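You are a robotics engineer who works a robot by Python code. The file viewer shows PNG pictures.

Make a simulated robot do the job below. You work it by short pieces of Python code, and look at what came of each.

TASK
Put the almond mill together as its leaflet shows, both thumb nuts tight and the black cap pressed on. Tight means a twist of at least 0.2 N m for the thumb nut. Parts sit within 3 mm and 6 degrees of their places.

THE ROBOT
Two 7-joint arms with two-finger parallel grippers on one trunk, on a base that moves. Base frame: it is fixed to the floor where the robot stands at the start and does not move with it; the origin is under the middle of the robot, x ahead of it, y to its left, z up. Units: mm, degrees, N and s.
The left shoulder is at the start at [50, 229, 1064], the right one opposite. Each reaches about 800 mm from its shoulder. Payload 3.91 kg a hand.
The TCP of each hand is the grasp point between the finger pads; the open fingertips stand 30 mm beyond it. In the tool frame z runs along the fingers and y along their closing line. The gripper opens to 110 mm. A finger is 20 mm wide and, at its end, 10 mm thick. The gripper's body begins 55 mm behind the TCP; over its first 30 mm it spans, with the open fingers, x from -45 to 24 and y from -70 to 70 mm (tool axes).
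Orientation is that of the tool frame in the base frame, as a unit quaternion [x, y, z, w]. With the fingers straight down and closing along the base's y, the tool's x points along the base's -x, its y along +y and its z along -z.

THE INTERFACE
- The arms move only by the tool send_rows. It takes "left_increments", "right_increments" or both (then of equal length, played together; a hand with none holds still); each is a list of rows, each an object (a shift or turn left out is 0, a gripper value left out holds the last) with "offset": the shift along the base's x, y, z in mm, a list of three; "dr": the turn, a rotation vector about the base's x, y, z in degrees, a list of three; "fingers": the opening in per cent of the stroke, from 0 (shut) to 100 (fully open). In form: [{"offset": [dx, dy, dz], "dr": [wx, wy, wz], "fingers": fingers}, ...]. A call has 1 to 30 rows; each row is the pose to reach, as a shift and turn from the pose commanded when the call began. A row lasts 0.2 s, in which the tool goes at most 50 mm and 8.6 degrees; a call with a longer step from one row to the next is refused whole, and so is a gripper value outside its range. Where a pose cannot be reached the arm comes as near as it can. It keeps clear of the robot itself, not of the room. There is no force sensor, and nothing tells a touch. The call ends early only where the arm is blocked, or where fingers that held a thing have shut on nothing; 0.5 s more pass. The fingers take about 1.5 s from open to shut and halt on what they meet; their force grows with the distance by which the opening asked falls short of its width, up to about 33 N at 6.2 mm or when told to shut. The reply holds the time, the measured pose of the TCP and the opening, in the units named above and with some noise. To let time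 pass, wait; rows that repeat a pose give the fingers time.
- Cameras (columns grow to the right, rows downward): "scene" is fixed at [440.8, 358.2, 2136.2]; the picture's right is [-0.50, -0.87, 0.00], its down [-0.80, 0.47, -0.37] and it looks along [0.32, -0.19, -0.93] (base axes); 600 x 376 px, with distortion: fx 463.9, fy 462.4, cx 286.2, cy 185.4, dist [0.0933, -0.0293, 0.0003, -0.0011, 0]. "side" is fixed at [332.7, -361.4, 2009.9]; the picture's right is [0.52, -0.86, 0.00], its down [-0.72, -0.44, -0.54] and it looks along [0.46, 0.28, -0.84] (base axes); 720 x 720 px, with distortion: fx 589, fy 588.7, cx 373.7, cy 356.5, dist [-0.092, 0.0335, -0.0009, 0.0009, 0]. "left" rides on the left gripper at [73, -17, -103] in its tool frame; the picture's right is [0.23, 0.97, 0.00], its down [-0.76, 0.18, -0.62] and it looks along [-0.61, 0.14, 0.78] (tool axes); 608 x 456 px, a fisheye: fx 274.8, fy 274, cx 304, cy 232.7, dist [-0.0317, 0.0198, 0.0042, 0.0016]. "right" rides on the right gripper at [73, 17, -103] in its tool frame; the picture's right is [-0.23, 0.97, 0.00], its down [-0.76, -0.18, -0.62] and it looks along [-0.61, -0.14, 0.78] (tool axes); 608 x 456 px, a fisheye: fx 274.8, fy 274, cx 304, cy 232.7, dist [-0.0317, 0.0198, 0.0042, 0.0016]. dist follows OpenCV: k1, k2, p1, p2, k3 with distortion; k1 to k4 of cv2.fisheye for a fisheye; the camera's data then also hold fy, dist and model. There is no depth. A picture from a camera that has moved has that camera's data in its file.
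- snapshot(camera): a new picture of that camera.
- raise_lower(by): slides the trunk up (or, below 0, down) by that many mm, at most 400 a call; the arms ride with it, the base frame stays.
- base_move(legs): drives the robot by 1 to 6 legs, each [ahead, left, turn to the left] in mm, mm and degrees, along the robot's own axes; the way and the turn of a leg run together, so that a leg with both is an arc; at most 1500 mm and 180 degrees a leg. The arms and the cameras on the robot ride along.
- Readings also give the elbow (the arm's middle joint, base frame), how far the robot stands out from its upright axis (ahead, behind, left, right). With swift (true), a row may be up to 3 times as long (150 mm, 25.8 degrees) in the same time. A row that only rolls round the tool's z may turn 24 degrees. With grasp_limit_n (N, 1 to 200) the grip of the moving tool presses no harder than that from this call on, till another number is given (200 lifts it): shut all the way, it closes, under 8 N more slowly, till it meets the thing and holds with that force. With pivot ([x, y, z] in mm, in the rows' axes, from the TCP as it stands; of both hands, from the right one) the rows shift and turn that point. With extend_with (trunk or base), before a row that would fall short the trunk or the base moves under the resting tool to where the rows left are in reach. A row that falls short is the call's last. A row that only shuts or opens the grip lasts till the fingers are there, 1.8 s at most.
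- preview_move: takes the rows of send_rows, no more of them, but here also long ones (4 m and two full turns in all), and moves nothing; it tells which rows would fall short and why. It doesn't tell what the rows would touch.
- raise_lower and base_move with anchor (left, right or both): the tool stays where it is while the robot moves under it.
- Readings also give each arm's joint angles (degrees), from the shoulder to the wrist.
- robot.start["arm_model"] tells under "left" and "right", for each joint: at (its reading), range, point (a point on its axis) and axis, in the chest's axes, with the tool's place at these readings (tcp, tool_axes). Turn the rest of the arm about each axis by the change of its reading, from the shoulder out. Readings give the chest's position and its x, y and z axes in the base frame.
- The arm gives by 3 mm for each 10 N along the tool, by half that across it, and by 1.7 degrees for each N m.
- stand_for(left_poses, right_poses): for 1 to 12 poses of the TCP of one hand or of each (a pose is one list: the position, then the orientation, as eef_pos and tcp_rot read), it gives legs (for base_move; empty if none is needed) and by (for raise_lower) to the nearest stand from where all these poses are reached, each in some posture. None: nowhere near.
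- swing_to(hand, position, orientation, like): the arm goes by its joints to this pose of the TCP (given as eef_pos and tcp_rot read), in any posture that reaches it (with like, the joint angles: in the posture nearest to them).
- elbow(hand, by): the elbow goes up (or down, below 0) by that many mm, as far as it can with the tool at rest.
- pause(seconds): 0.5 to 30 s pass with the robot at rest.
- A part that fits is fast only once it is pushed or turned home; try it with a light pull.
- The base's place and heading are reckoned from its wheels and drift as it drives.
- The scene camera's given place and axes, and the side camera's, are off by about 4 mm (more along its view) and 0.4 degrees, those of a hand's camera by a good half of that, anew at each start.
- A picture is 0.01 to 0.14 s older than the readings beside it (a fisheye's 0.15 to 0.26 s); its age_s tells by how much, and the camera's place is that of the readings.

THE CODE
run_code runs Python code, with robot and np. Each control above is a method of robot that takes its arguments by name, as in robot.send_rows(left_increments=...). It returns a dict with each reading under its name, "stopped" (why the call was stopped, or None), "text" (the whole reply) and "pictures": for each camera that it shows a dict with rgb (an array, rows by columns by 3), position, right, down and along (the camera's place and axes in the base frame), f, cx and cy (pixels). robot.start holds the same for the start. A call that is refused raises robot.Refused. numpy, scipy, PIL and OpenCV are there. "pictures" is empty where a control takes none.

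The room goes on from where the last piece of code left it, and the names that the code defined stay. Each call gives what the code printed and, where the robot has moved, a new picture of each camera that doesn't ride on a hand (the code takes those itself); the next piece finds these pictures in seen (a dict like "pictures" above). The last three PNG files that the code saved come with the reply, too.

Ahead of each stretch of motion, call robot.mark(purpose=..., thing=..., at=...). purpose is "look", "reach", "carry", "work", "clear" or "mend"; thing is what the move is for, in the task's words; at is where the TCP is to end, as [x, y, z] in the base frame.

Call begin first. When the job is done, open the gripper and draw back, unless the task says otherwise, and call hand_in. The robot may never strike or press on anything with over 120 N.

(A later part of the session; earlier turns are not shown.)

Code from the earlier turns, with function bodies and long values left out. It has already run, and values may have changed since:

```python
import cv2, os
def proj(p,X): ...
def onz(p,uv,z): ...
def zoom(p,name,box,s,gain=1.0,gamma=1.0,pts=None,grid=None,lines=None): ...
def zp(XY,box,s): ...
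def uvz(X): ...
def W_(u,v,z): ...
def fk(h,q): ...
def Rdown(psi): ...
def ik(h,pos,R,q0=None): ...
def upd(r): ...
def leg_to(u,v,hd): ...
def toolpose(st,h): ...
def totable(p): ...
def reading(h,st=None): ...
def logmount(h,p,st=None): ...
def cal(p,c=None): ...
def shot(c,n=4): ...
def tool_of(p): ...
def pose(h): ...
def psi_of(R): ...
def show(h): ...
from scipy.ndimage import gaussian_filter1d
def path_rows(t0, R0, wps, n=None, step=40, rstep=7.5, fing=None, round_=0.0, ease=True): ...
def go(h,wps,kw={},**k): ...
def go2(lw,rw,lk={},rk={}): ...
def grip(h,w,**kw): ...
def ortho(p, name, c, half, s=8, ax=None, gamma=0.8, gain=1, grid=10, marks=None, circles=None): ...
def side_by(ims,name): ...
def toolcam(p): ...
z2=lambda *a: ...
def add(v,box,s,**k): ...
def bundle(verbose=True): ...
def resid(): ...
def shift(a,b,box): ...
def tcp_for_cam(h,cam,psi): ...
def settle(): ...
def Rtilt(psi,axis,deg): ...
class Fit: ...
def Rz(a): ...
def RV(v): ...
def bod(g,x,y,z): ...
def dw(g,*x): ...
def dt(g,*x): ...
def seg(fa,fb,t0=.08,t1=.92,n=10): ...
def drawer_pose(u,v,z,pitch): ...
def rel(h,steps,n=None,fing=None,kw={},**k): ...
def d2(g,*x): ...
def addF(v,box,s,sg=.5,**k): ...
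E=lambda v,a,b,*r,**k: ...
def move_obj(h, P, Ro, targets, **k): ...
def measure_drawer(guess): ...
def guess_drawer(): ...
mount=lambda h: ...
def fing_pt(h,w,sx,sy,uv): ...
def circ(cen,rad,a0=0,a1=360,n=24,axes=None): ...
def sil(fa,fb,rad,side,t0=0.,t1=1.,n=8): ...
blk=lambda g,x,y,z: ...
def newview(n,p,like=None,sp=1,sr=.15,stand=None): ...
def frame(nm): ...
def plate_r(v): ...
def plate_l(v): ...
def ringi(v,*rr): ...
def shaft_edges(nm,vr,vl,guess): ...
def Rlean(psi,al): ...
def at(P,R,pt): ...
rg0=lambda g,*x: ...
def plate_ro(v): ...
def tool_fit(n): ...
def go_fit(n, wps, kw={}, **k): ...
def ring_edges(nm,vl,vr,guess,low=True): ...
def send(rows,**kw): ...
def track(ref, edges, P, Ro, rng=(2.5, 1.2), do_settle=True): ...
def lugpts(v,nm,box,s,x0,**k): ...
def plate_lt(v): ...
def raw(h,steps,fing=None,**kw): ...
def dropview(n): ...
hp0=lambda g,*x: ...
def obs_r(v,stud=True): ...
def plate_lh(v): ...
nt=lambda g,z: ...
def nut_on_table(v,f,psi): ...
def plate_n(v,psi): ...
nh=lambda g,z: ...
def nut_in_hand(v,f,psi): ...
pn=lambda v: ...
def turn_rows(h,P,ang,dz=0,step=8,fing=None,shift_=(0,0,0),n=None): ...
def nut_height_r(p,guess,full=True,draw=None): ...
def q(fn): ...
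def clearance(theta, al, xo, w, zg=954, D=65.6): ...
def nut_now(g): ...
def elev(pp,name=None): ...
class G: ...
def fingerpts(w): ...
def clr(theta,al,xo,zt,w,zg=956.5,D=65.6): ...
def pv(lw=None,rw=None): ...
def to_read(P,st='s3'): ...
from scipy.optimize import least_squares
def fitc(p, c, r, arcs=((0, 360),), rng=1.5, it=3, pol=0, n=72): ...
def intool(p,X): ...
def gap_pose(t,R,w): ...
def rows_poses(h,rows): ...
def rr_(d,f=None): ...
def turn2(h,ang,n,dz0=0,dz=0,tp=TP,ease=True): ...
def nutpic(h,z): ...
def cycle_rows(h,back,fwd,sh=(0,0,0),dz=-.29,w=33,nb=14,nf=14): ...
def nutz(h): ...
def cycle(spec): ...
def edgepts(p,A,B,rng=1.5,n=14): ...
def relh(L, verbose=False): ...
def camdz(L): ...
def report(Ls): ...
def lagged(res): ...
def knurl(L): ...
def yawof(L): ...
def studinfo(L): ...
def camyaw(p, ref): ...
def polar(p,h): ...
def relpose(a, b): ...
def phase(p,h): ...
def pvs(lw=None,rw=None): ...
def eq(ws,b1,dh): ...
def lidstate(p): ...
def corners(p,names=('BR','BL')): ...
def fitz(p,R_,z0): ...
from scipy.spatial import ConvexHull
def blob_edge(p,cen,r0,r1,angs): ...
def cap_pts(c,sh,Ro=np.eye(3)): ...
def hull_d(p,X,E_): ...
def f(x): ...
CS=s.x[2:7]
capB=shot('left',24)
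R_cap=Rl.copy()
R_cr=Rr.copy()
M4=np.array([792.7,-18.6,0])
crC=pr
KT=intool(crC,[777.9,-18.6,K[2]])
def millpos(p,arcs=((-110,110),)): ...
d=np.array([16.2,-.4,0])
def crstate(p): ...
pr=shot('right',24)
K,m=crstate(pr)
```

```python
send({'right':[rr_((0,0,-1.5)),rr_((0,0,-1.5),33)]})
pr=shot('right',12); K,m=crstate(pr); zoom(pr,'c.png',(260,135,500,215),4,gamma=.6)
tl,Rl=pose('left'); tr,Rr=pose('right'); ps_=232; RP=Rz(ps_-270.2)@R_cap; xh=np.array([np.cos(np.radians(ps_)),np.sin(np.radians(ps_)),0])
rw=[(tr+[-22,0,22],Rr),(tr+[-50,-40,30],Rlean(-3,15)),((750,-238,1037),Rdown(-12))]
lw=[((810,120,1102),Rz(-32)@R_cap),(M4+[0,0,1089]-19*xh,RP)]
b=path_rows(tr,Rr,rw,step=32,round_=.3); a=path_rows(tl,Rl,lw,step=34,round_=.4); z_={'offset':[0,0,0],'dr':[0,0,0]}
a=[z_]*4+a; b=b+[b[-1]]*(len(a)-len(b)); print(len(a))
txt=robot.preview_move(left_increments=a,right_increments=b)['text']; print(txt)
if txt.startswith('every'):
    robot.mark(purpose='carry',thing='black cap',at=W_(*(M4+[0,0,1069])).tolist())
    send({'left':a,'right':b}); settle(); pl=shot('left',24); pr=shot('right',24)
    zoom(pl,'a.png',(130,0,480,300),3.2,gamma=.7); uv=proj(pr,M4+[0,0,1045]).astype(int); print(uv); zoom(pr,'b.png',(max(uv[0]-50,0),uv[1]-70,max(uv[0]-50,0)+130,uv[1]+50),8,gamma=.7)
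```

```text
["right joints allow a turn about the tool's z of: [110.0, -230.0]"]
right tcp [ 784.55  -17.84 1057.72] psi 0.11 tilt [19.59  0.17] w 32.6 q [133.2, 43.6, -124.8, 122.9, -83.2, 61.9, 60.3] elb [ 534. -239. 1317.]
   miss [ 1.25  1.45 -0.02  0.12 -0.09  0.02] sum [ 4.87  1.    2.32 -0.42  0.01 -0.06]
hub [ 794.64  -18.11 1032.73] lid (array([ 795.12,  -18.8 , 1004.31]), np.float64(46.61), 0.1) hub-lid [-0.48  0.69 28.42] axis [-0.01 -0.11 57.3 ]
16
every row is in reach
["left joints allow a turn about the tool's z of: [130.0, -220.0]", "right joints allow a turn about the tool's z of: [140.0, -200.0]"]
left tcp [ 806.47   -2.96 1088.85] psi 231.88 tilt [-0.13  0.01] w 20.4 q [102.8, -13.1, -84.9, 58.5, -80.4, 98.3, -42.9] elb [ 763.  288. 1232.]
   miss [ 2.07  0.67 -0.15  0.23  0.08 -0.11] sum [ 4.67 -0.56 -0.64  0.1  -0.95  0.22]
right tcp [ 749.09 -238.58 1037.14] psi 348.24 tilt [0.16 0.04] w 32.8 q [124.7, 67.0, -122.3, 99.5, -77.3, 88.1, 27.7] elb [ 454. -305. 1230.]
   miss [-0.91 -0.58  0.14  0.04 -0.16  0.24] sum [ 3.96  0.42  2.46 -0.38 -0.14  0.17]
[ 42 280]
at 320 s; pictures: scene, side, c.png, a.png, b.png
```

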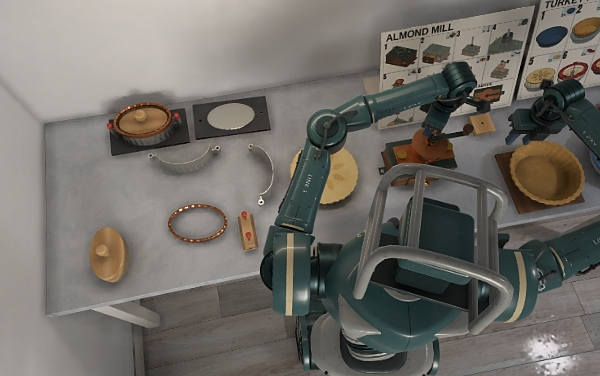

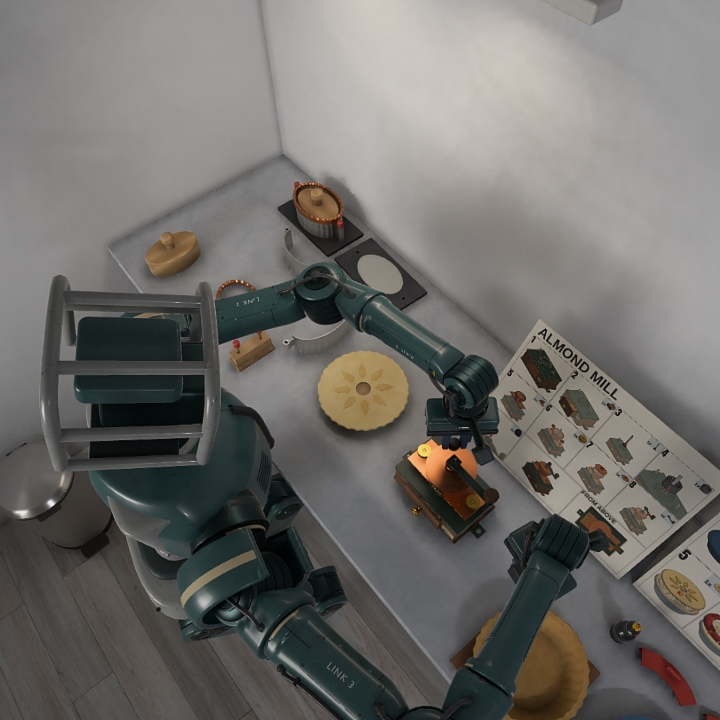

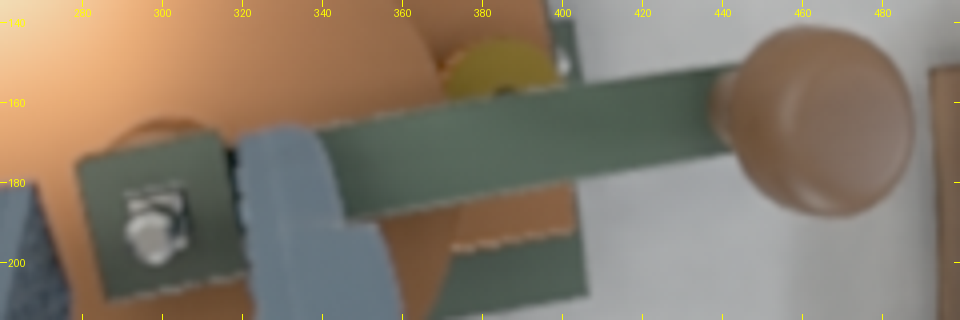

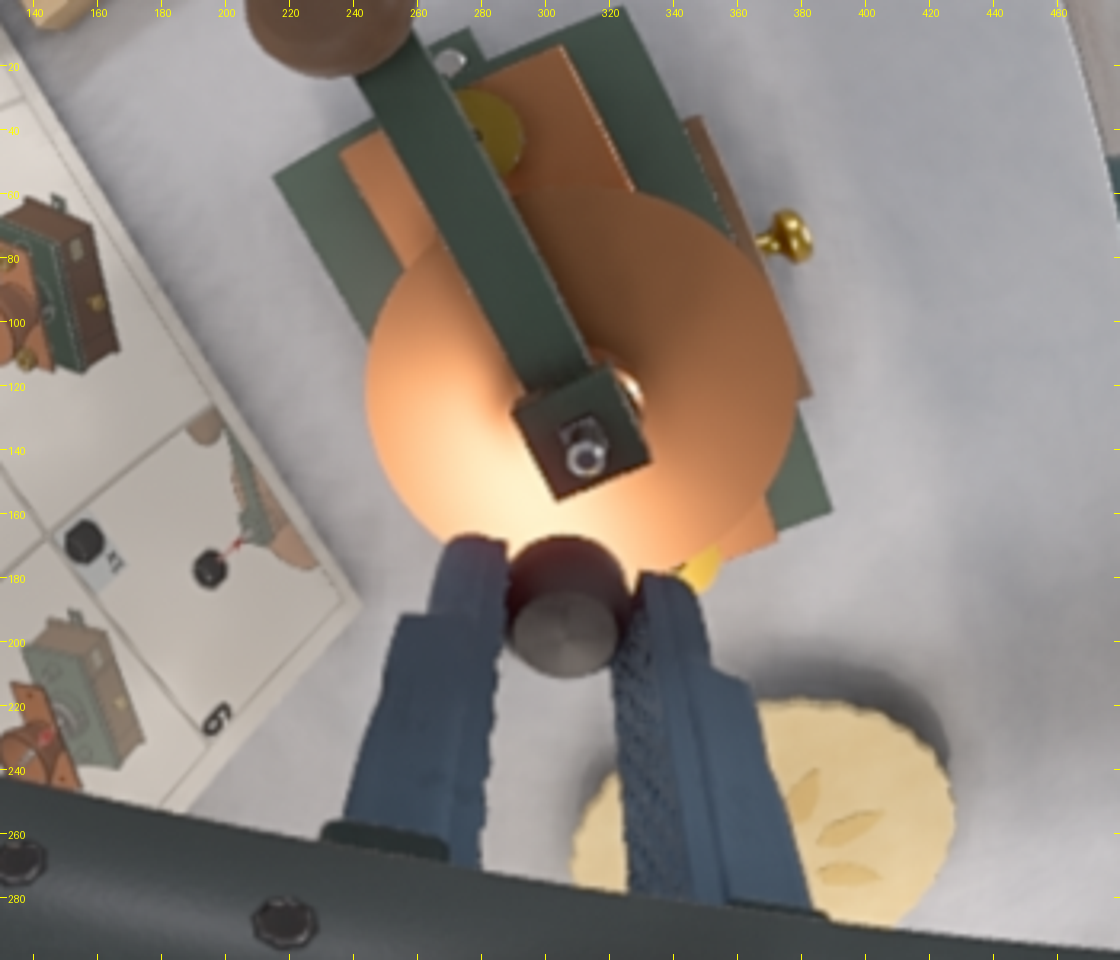

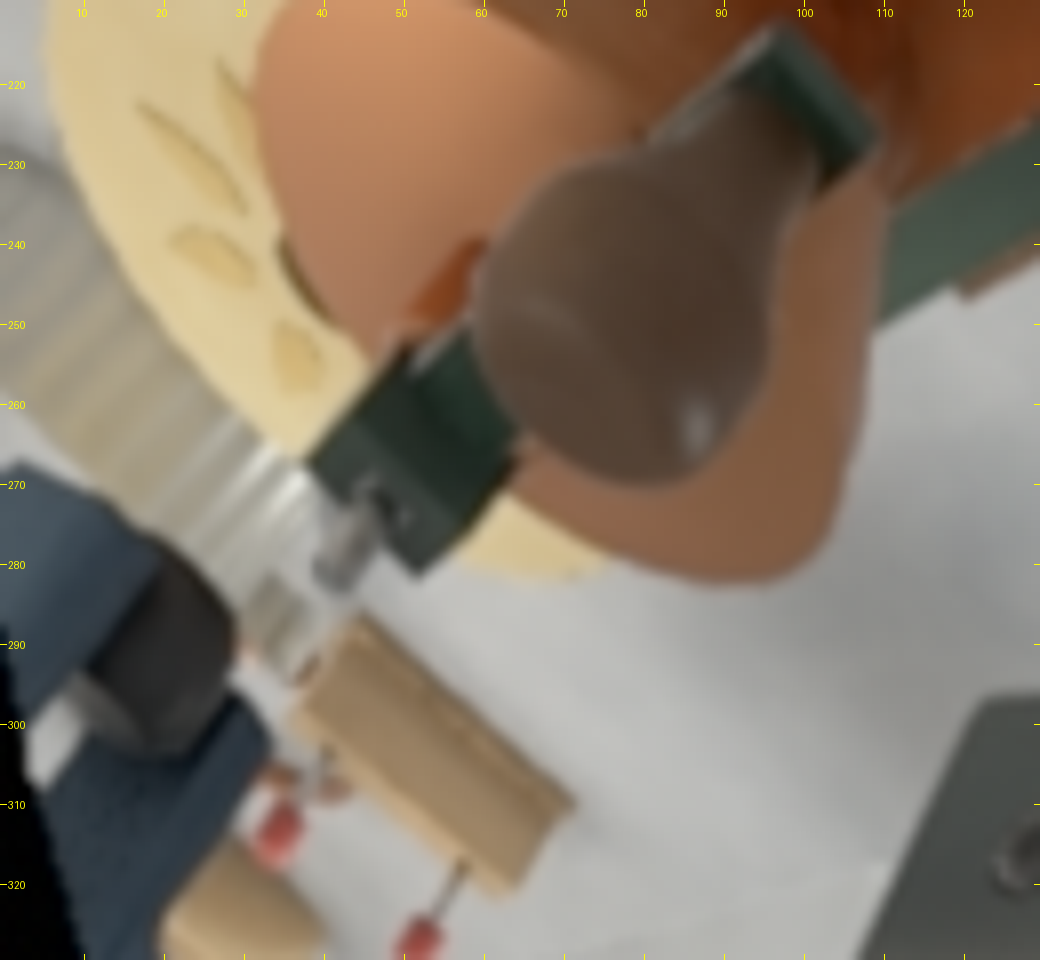

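```python
cL1,cR1=pl,pr
m=millpos(pl,arcs=((125,255),(300,385))); print('lid',m)
side_by([zoom(pl,'a.png',(284,108,338,162),11,gamma=.6),zoom(pr,'a.png',(5,250,69,314),9.3,gamma=.6)],'a.png')
# cap in hand
Eb=np.r_[blob_edge(capB,(305.5,189),17,26,np.arange(225,325,6)),blob_edge(capB,(305.5,189),17,26,np.arange(50,135,6))]
zt=859.7+(893.6-892.75)+.6
for ztab in (860.0,861.15):
    s=least_squares(lambda x:hull_d(capB,cap_pts(np.array([x[0],x[1],ztab]),np.r_[x[2],CS[1:4],x[3]]),Eb),[691,967,9.6,17]); print(ztab,s.x,np.abs(s.fun).mean(),intool(capB,[s.x[0],s.x[1],ztab]))
print('top centre',[intool(pl,onz(pl,(305.5,198.5),z)) for z in (1073,1074)])
```

```text
lid (array([ 792.67,  -20.39, 1006.4 ]), np.float64(47.16), 0.09)
860.0 [691.28 965.73   9.53  17.95] 0.33284993622824494 [ 1.39  0.58 33.62]
861.15 [691.46 964.99   9.33  17.92] 0.3262149353923376 [ 2.13  0.4  32.47]
top centre [array([ 1.41,  0.39, 15.9 ]), array([ 2.  ,  0.25, 14.9 ])]
at 320 s; pictures: a.png
```

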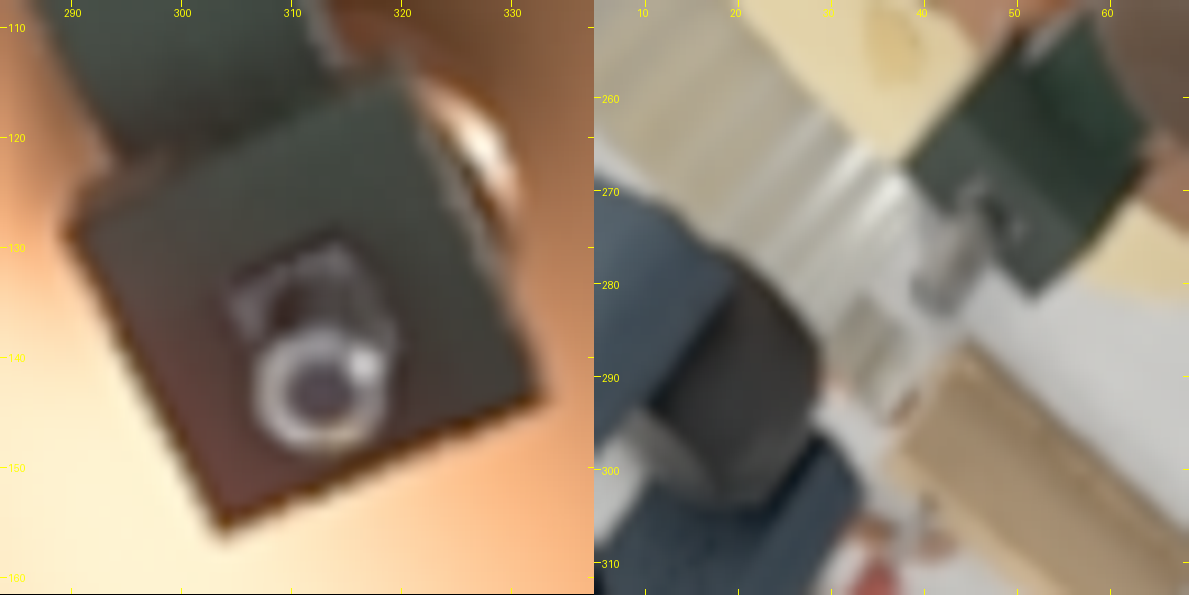

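```python
zl=lambda xy:zp(xy,(284,108),11); zr=lambda xy:zp((xy[0]-594,xy[1]),(5,250),9.3)
def refine(p,pts,cen,rng=1.2):
    out=[]; im=p['flt'].astype(np.float32); ds=np.arange(-rng-1.5,rng+1.51,.1)
    for P in pts:
        n_=(P-cen)/np.linalg.norm(P-cen); uv=(P+ds[:,None]*n_).astype(np.float32); v=cv2.remap(im,uv[None,:,0],uv[None,:,1],cv2.INTER_CUBIC)[0]
        out.append(uv[15:-15][np.linalg.norm(gaussian_filter1d(v,5,axis=0,order=1),axis=1)[15:-15].argmax()])
    return np.array(out)
ER=refine(cR1,[zr(x) for x in ((735,263),(760,278),(790,305),(812,335),(822,365),(817,400),(800,442),(775,478),(750,502),(720,508))],np.array([19.,290]))
EL=np.r_[blob_edge(cL1,(305.5,189),17,26,np.arange(225,325,6)),blob_edge(cL1,(305.5,189),17,26,np.arange(55,135,6))]
tL,RLc=tool_of(cL1); zl0=m[0][2]
def mv(p,d): q_=dict(p); q_['position']=p['position']+d; return q_
def f(x,show_=False):
    dR,hub,rot,tip,cap,sh,hw=x[:3],x[3:6],x[6:9],x[9:12],x[12:15],x[15:20],x[20]; pr_=mv(cR1,dR); C=lambda a,b:hub+RV(rot)@[a*hw,b*hw,0]
    r=[(proj(cL1,C(1,-1))-zl((62,232)))/.4,(proj(cL1,C(1,1))-zl((220,541)))/.3,(proj(cL1,C(-1,1))-zl((550,402)))/.3,(proj(cL1,C(-1,-1))-zl((397,78)))/.8,(proj(cL1,tip)-zl((322,396)))/.2,
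       (proj(pr_,C(1,1))-zr((901,167)))/.3,(proj(pr_,C(-1,1))-zr((1033,300)))/.3,(proj(pr_,tip)-zr((931,298)))/.4,
       hull_d(cL1,cap_pts(cap,sh),EL)/.5,hull_d(pr_,cap_pts(cap,sh),ER)/.4,(proj(cL1,cap+[0,0,sh[4]])-[305.5,198.5])/.5,
       dR/3,rot/[3,1,3],[(hub[2]-zl0-29.9)/.7,(tip[2]-zl0-42.7)/.7,((RLc.T@(cap-tL))[2]-33)/.8,(hw-9.7)/.2],(sh-CS)/[.5,.15,1.5,.4,1],(tip[:2]-hub[:2])/.5,(tip[:2]-m[0][:2])/.8]
    if show_: print([np.round(a,1) for a in r])
    return np.concatenate([np.ravel(a) for a in r])
x0=np.r_[0,0,0,792.7,-20.4,1036,0,0,0,792.7,-20.4,1049,805,-4,1056,CS,9.7]; s=least_squares(f,x0); x=s.x; f(x,True)
Cv=np.linalg.inv(s.jac.T@s.jac); Jd=np.zeros((3,21)); Jd[:,9:12]=np.eye(3); Jd[:,12:15]=-np.eye(3)
print('dR',x[:3],'hub',x[3:6],'rot',x[6:9],'tip',x[9:12],'cap',x[12:15],'shape',x[15:20],x[20]); print('tip-cap',x[9:12]-x[12:15],np.sqrt(np.diag(Jd@Cv@Jd.T)),'in tool',RLc.T@(x[12:15]-tL))
XF=x.copy()
```

```text
[array([0.1, 0.3]), array([ 0.2, -0.4]), array([-0.4,  0.3]), array([0.4, 0.8]), array([-0.2, -0. ]), array([-0.8, -0.6]), array([1.4, 0.5]), array([0.1, 0.7]), array([ 1.2,  0.8,  0.5,  0.8,  0.4, -0.6, -0.1, -0.7, -0.9, -0.6, -0.5, -0.3, -0.2, -0.2, -0. ,  0.3,  0.6,  1.3,  1.4,  0.7,  0.3, -0.3, -0.6,
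       -0.6, -0.3, -0.3,  0.1, -0.1, -0.6, -0.8, -0.7]), array([ 1. ,  0.9,  0.6, -0. , -2.3, -0.2,  1.4, -0.1,  1.8, -0.5]), array([2., 0.]), array([-0. , -0.4,  0.4]), array([1.1, 0.1, 0.1]), array([ 0.5, -0.8, -0.6,  0. ]), array([0.9, 0.3, 0.3, 0.8, 0.4]), array([-0.3,  0.9]), array([ 0.4, -0.8])]
dR [-0.12 -1.27  1.21] hub [ 793.15  -21.46 1036.66] rot [3.18 0.05 0.3 ] tip [ 792.98  -21.01 1048.55] cap [ 804.77   -4.08 1056.34] shape [10.03 11.05 11.8   8.13 17.13] 9.703104512716719
tip-cap [-11.79 -16.93  -7.8 ] [0.16 0.29 0.42] in tool [ 1.77  0.78 32.55]
at 320 s; pictures: none, as the robot has not moved
```

```python
d=np.array([-11.8,-16.9,-5.8])
raw('left',[d*[.4,.4,.2],d*[.85,.85,.55],d]); settle(); pl=shot('left',24); pr=shot('right',24)
def capstate(pl,pr,arcs=((135,255),(300,345))):
    t,R=tool_of(pl); cap=t+R@CT; mm=millpos(pl,arcs); tip=mm[0]+(XF[9:12]-m1); print('lid',mm,'tip-cap (left)',tip-cap)
    sh_=shift(cR1,pr,(58,212,112,274)); p2=mv(cR1,XF[:3]); p2['flt']=cv2.warpAffine(pr['flt'].astype(np.float32),np.array([[1,0,-sh_[0]],[0,1,-sh_[1]]],np.float32),(608,456),flags=cv2.INTER_CUBIC); return cap-tip+XF[9:12],p2
CT=RLc.T@(XF[12:15]-tL); m1=millpos(cL1,((135,255),(300,345)))[0]
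cp,p2=capstate(pl,pr)
def capdraw(cp,p2,name):
    uv=proj(p2,cap_pts(cp,XF[15:20])); hv=ConvexHull(uv).vertices
    c=XF[9:12]; d_=c-p2['position']; d_[2]=0; d_/=np.linalg.norm(d_)
    return [zoom(p2,name,(12,250,76,314),8,gamma=.6,lines=[uv[np.r_[hv,hv[0]]]]),ortho(p2,None,c,(18,24),s=10.6,ax=([d_[1],-d_[0],0],[0,0,1]),gamma=.6,grid=5)]
side_by(capdraw(cp,p2,'a.png'),'a.png'); zoom(pl,'b.png',(200,70,420,270),4.5,gamma=.7)
```

```text
["left joints allow a turn about the tool's z of: [130.0, -220.0]"]
left tcp [ 794.02  -19.37 1083.6 ] psi 231.84 tilt [-0.15 -0.01] w 20.4 q [102.7, -16.7, -85.1, 55.5, -80.6, 97.7, -42.3] elb [ 754.  273. 1225.]
   miss [-0.73  0.68  0.51  0.01  0.   -0.07] sum [ 3.94  0.12 -0.13  0.11 -0.94  0.15]
lid (array([ 792.68,  -19.29, 1005.71]), np.float64(46.99), 0.1) tip-cap (left) [ 1.03  0.46 -2.92]
at 322 s; pictures: scene, side, a.png, b.png
```

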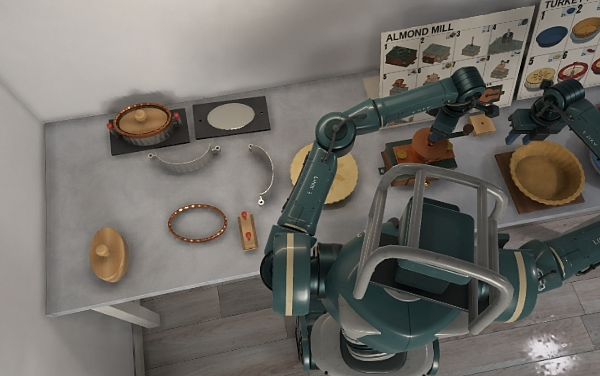

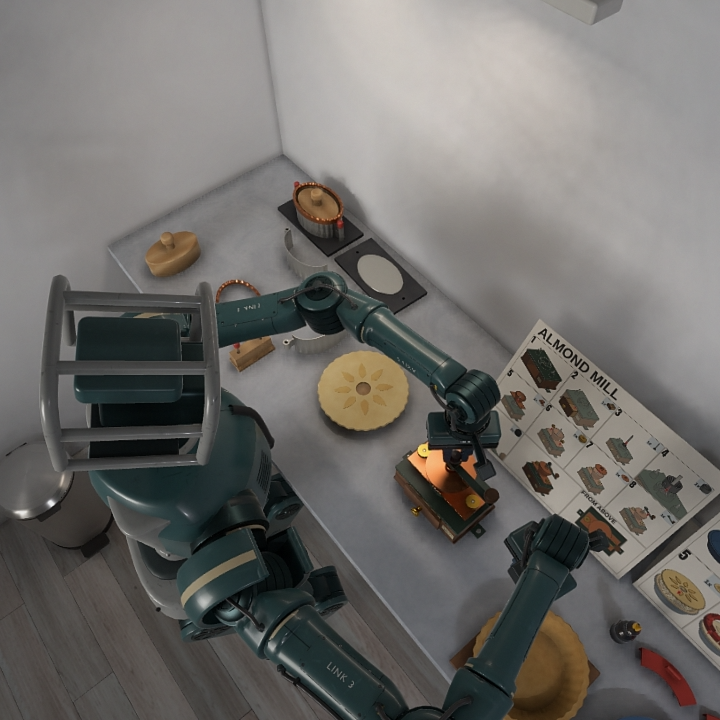

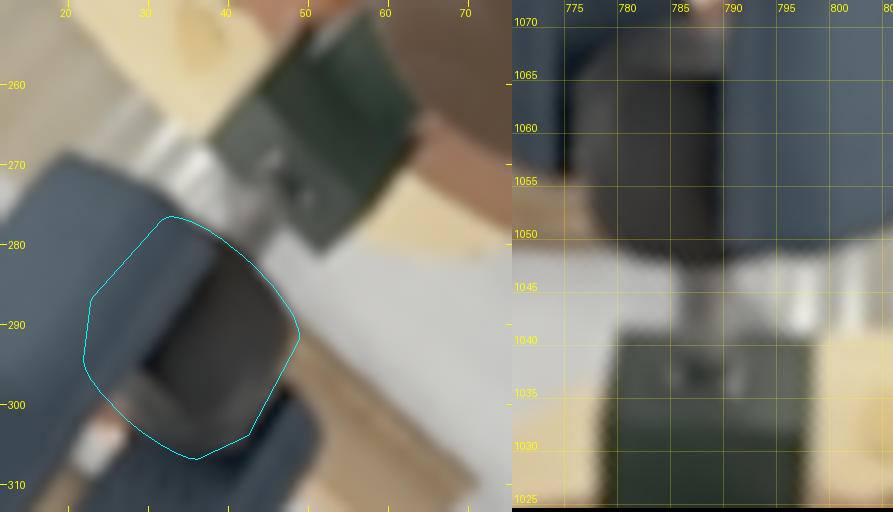

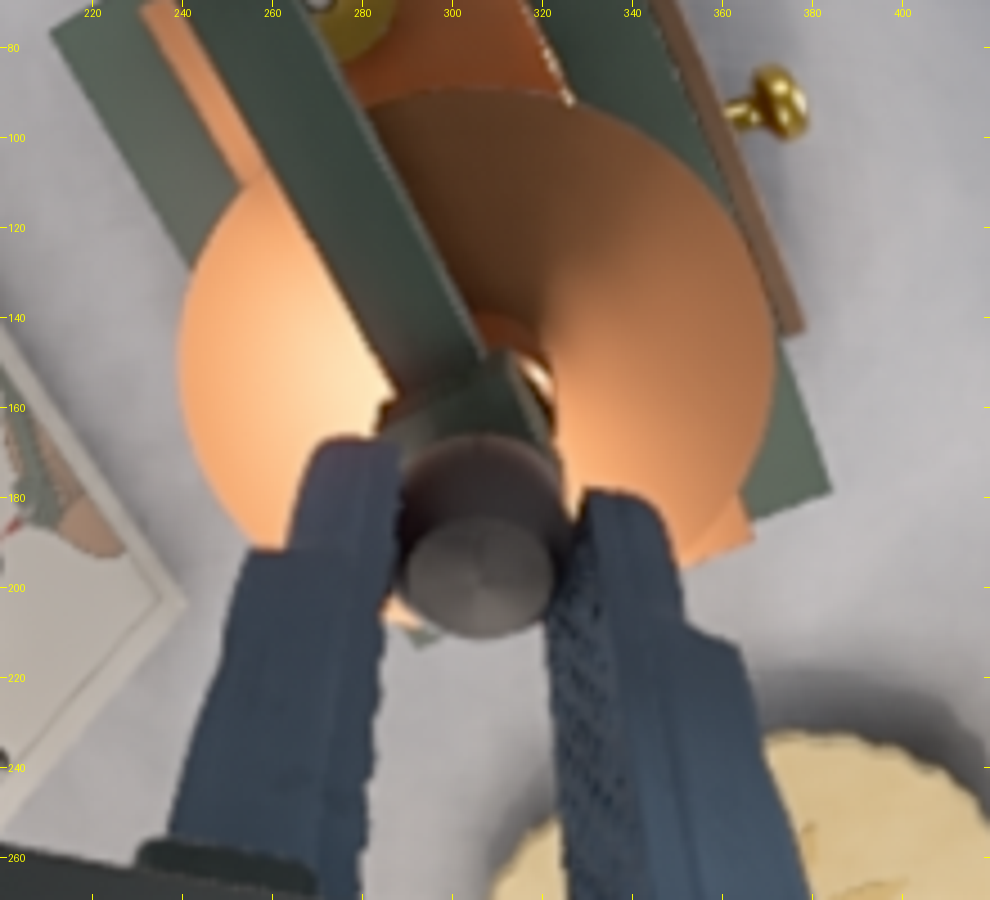

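```python
d=np.array([1.05,.4,0])
raw('left',[d+[0,0,-.7],d+[0,0,-2.3],d+[0,0,-4],d+[0,0,-6]]); settle(); pl=shot('left',24); pr=shot('right',24)
cp,p2=capstate(pl,pr)
side_by(capdraw(cp,p2,'a.png'),'a.png'); side_by([zoom(cL1,'c.png',(265,140,345,220),7,gamma=.6),zoom(pl,'c.png',(265,140,345,220),7,gamma=.6)],'c.png')
```

```text
["left joints allow a turn about the tool's z of: [130.0, -220.0]"]
left tcp [ 794.56  -19.08 1077.3 ] psi 231.87 tilt [-0.16 -0.09] w 20.4 q [102.1, -16.3, -85.5, 56.1, -80.8, 97.2, -42.2] elb [ 756.  276. 1226.]
   miss [-0.3  -0.04 -0.19 -0.08 -0.01  0.04] sum [ 3.64  0.08 -0.32  0.02 -0.95  0.19]
lid (array([ 792.2 ,  -19.92, 1005.  ]), np.float64(46.8), 0.1) tip-cap (left) [-0.38 -0.53  2.66]
at 324 s; pictures: scene, side, a.png, c.png
```

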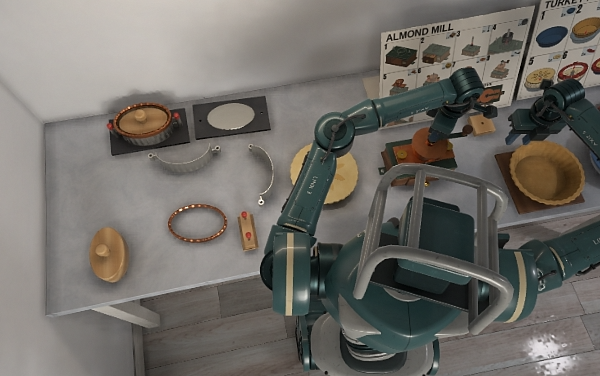

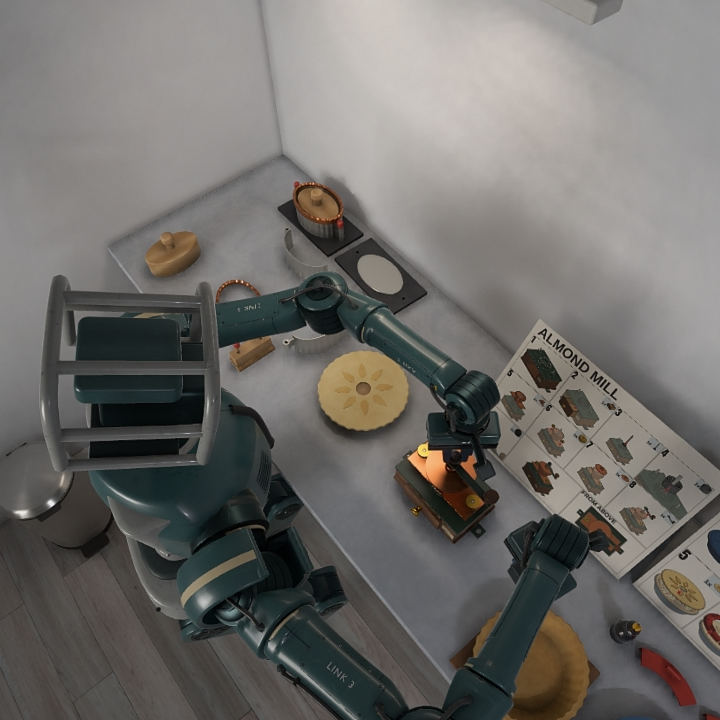

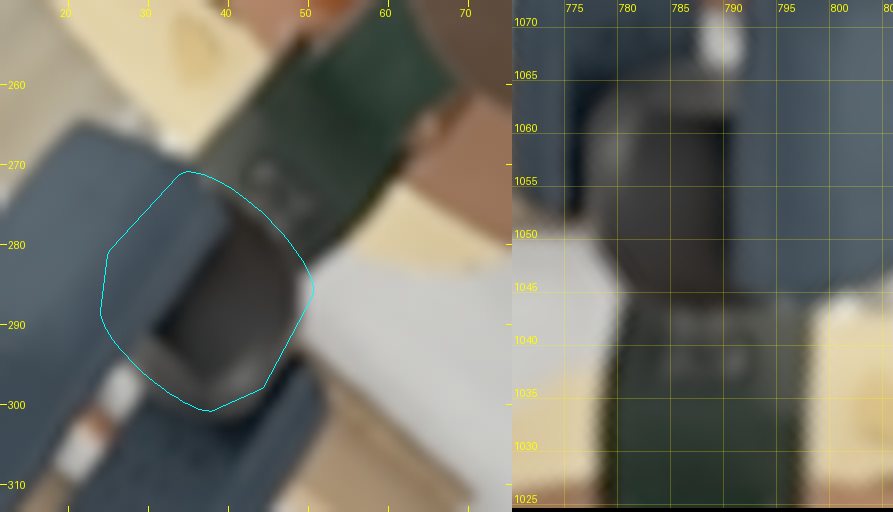

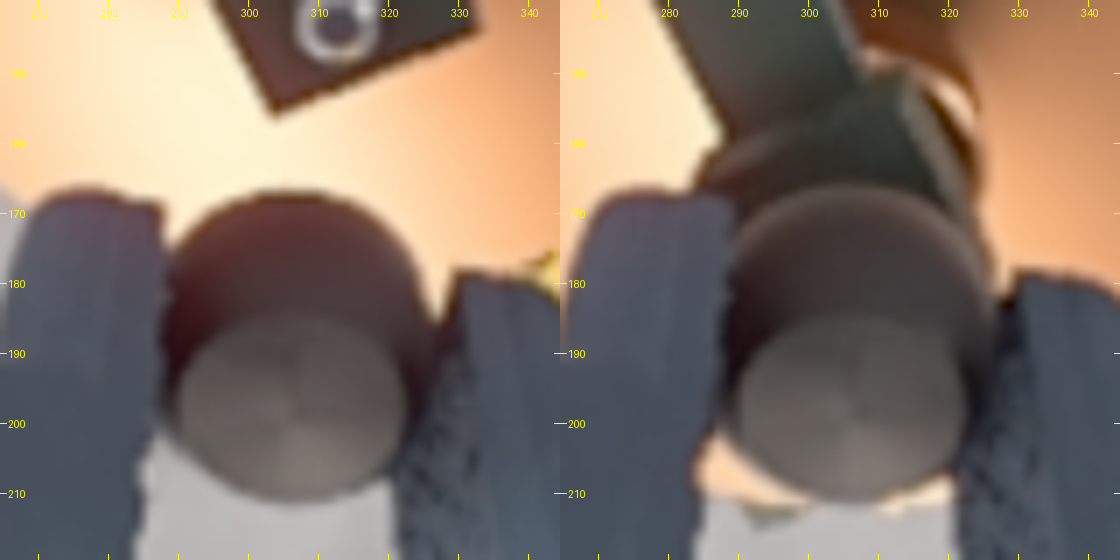

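```python
def capstate(pl,pr,arcs=((135,255),(300,345))):
    t,R=tool_of(pl); cap=t+R@CT; mm=millpos(pl,arcs); tip=mm[0]+(XF[9:12]-m1); print('lid',mm,'tip-cap (left)',tip-cap)
    sh_=shift(cR1,pr,(3,200,40,245)); print(sh_); p2=mv(cR1,XF[:3]); p2['flt']=cv2.warpAffine(pr['flt'].astype(np.float32),np.array([[1,0,-sh_[0]],[0,1,-sh_[1]]],np.float32),(608,456),flags=cv2.INTER_CUBIC); return cap-tip+XF[9:12],p2
def caplook():
    settle(); pl=shot('left',24); pr=shot('right',24); cp,p2=capstate(pl,pr)
    side_by(capdraw(cp,p2,'a.png'),'a.png'); side_by([zoom(cL1,'c.png',(265,140,345,220),7,gamma=.6),zoom(pl,'c.png',(265,140,345,220),7,gamma=.6)],'c.png'); return pl,pr
robot.mark(purpose='work',thing='black cap',at=W_(*(pose('left')[0]+[0,0,-9])).tolist())
d=np.array([-.2,-.3,0])
raw('left',[d+[0,0,-z] for z in (2.5,5,7.5,10)]); pl,pr=caplook()
```

```text
["left joints allow a turn about the tool's z of: [130.0, -220.0]"]
left tcp [ 794.03  -19.2  1072.71] psi 231.92 tilt [-0.02 -0.15] w 20.4 q [101.5, -16.3, -85.9, 56.5, -81.2, 96.7, -42.0] elb [ 754.  277. 1223.]
   miss [-0.5   0.12  5.52 -0.05 -0.15  0.04] sum [ 3.14  0.2   5.19 -0.03 -1.1   0.23]
lid (array([ 792.08,  -20.24, 1005.94]), np.float64(47.06), 0.11) tip-cap (left) [ 0.16 -0.5   8.08]
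[-0.12 -0.47]
at 325 s; pictures: scene, side, a.png, c.png
```

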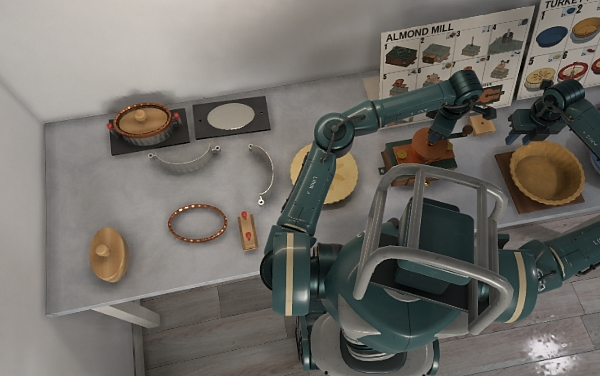

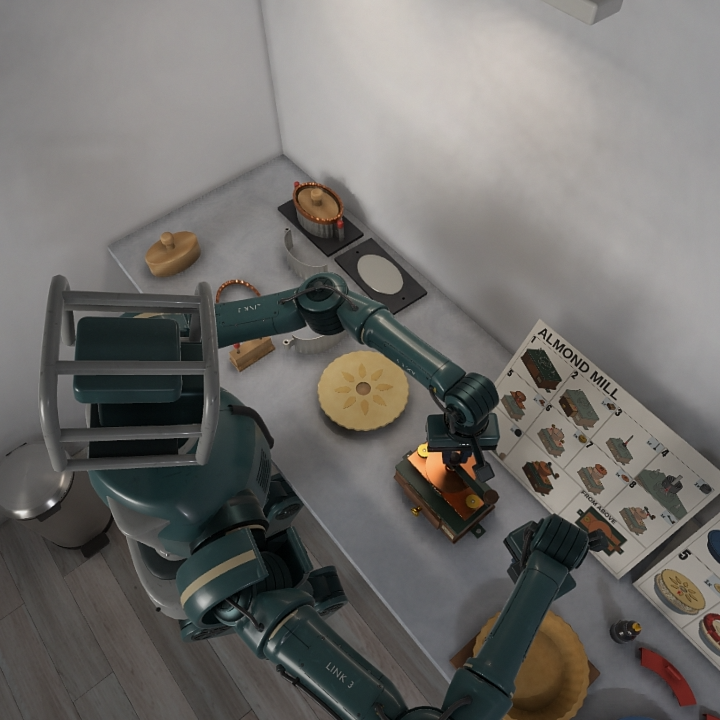

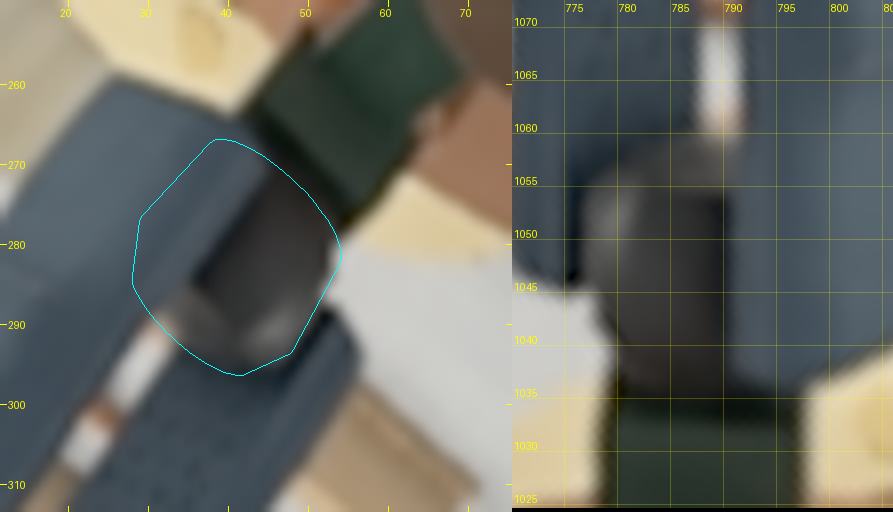

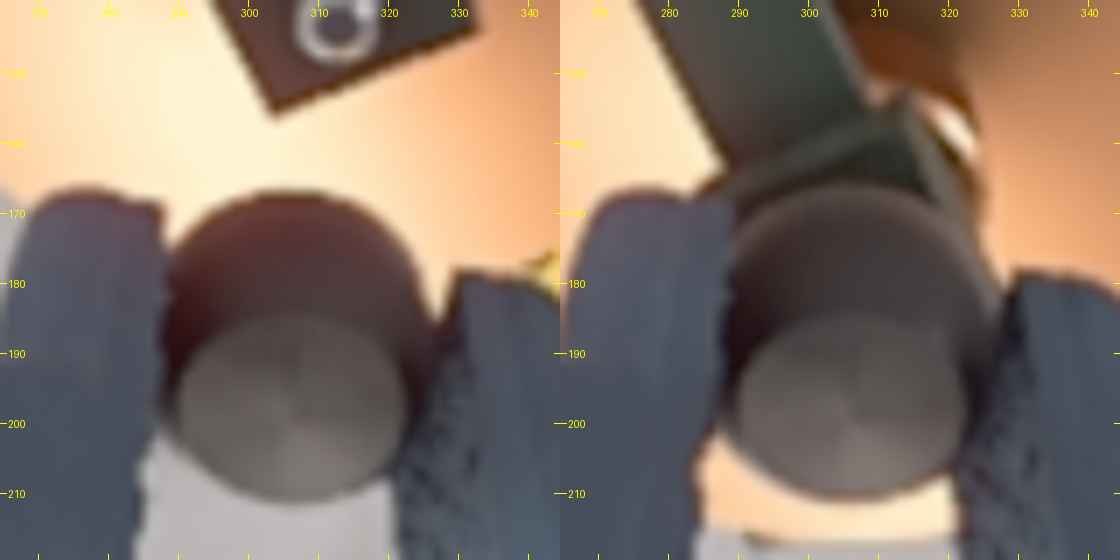

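```python
cL2,cR2=pl,pr
raw('left',[(0,-.1,-2.5),(0,-.1,-5)]); pl,pr=caplook()
```

```text
["left joints allow a turn about the tool's z of: [130.0, -220.0]"]
left tcp [ 795.31  -18.74 1071.35] psi 231.81 tilt [-0.06 -0.27] w 20.4 q [101.3, -16.1, -86.0, 56.7, -81.2, 96.5, -42.0] elb [ 756.  277. 1223.]
   miss [ 1.32  0.7   3.64 -0.12  0.05 -0.11] sum [ 4.46  0.89  8.83 -0.15 -1.05  0.13]
lid (array([ 793.29,  -20.37, 1005.71]), np.float64(46.99), 0.1) tip-cap (left) [ 0.14 -0.86  9.21]
[-0.1  -1.05]
at 327 s; pictures: scene, side, a.png, c.png
```

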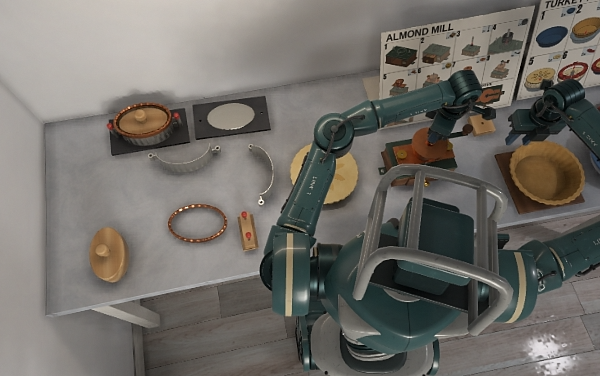

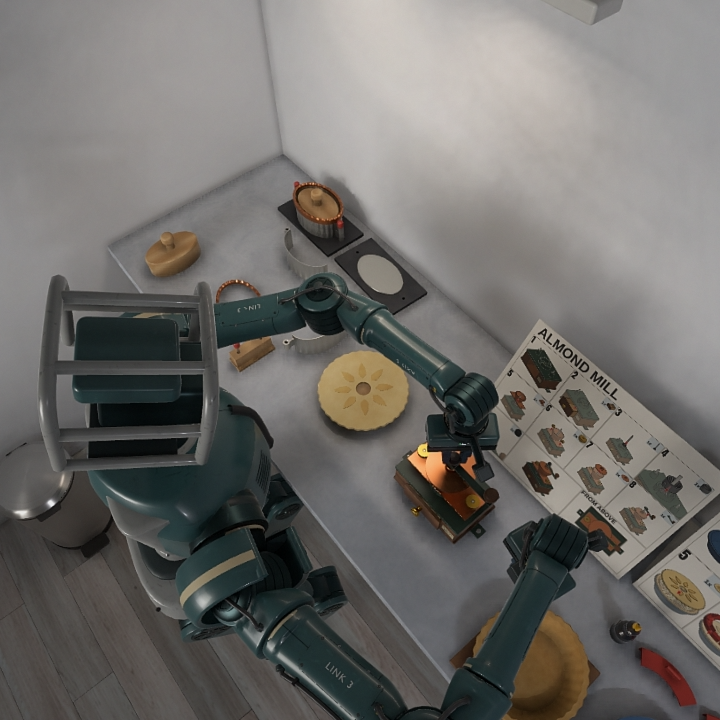

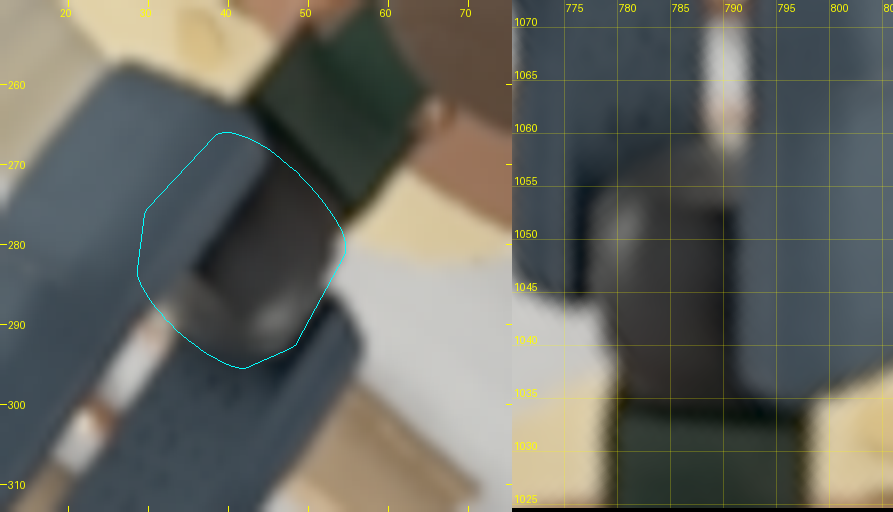

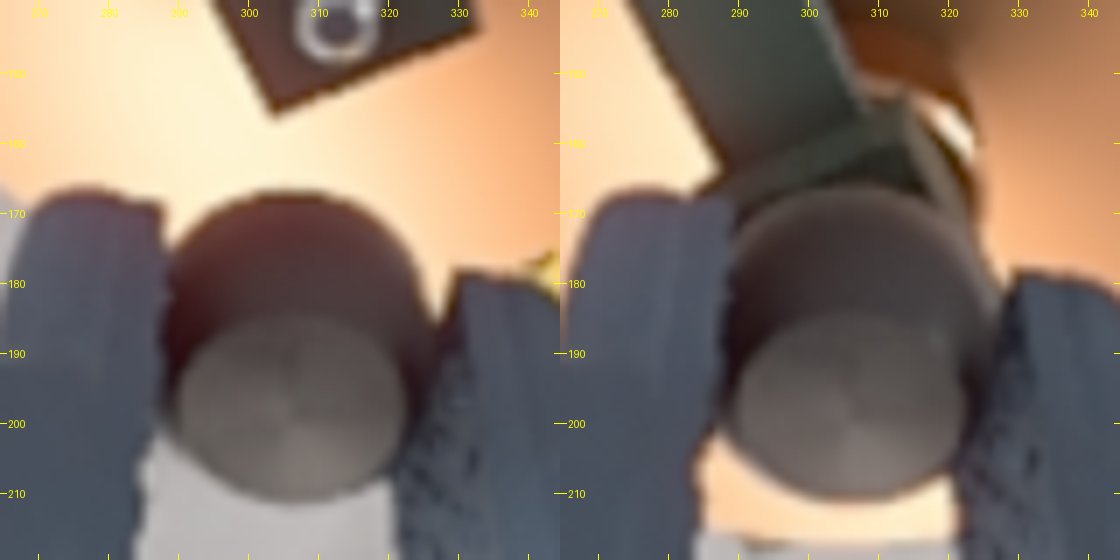

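```python
cL3,cR3=pl,pr
raw('left',[(0,-.3,-2.2),(0,-.4,-4.5)]); pl,pr=caplook()
```

```text
["left joints allow a turn about the tool's z of: [130.0, -220.0]"]
left tcp [ 794.36  -17.18 1070.55] psi 231.80 tilt [-0.03 -0.2 ] w 20.3 q [101.1, -16.1, -86.1, 56.7, -81.4, 96.3, -42.1] elb [ 753.  277. 1221.]
   miss [-0.88  2.31  3.69 -0.02 -0.03 -0.06] sum [ 3.58  3.21 12.52 -0.17 -1.08  0.07]
lid (array([ 792.57,  -18.7 , 1006.83]), np.float64(47.31), 0.1) tip-cap (left) [ 0.2  -1.09 11.16]
[-0.11 -1.27]
at 328 s; pictures: scene, side, a.png, c.png
```

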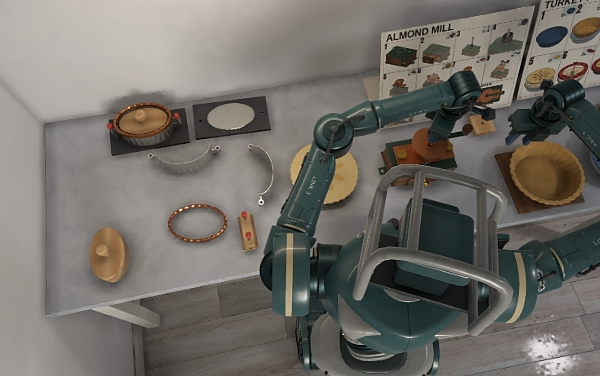

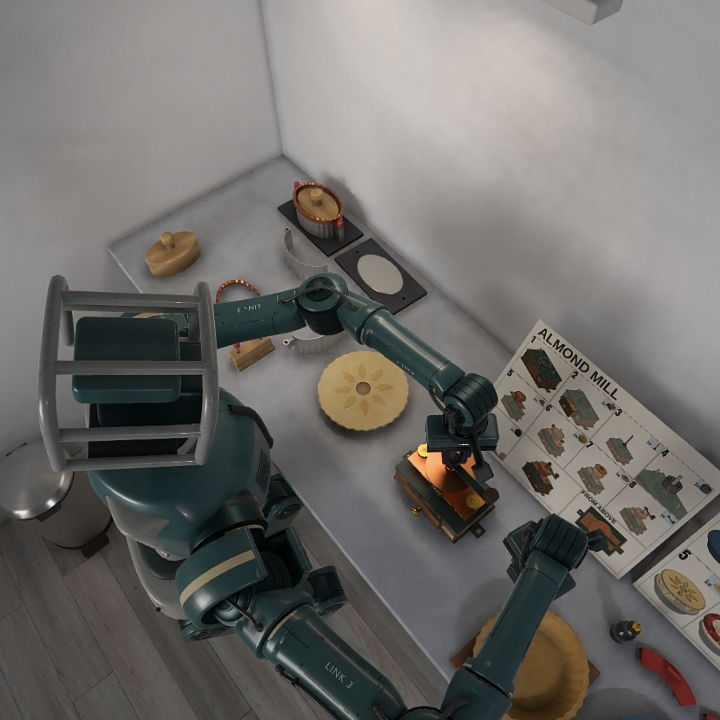

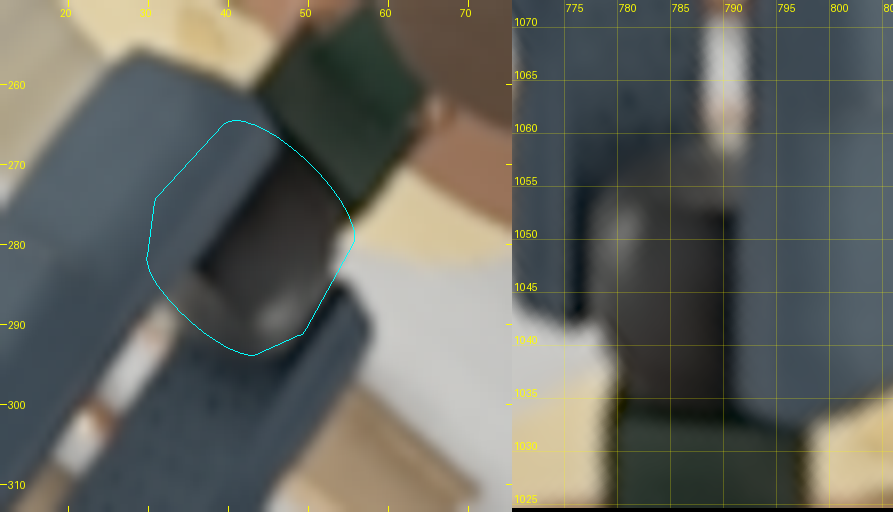

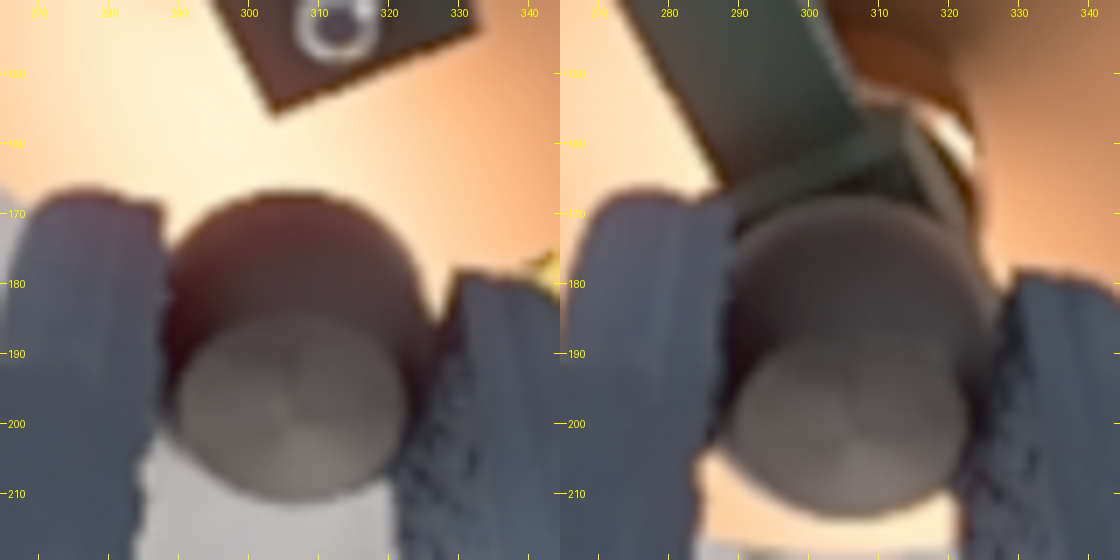

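```python
cL4,cR4=pl,pr
raw('left',[(0,.2,5),(0,.4,10),(0,.4,13.1)]); pl,pr=caplook(); cL5,cR5=pl,pr
def elevs(ps):
    ims=[]
    for p in ps:
        sh_=shift(cR1,p,(3,200,40,245)); p2=mv(cR1,XF[:3]); p2['flt']=cv2.warpAffine(p['flt'].astype(np.float32),np.array([[1,0,-sh_[0]],[0,1,-sh_[1]]],np.float32),(608,456),flags=cv2.INTER_CUBIC)
        c=XF[9:12]+[0,0,-6]; d_=c-p2['position']; d_[2]=0; d_/=np.linalg.norm(d_); ims.append(ortho(p2,None,c,(15,24),s=10.6,ax=([d_[1],-d_[0],0],[0,0,1]),gamma=.5,grid=5))
    side_by(ims,'b.png')
elevs([cR2,cR3,cR4,cR5])
```

```text
["left joints allow a turn about the tool's z of: [130.0, -220.0]"]
left tcp [ 793.58  -18.96 1071.13] psi 231.91 tilt [-0.2   0.12] w 20.1 q [101.5, -16.5, -86.1, 56.3, -81.1, 96.8, -42.0] elb [ 756.  272. 1225.]
   miss [ -0.85  -2.19 -12.49   0.35   0.19   0.07] sum [ 2.73  1.02  0.03  0.19 -0.88  0.13]
lid (array([ 791.92,  -19.25, 1006.1 ]), np.float64(47.1), 0.1) tip-cap (left) [ 0.46 -0.    9.59]
[ 0.39 -0.4 ]
at 329 s; pictures: scene, side, a.png, c.png, b.png
```

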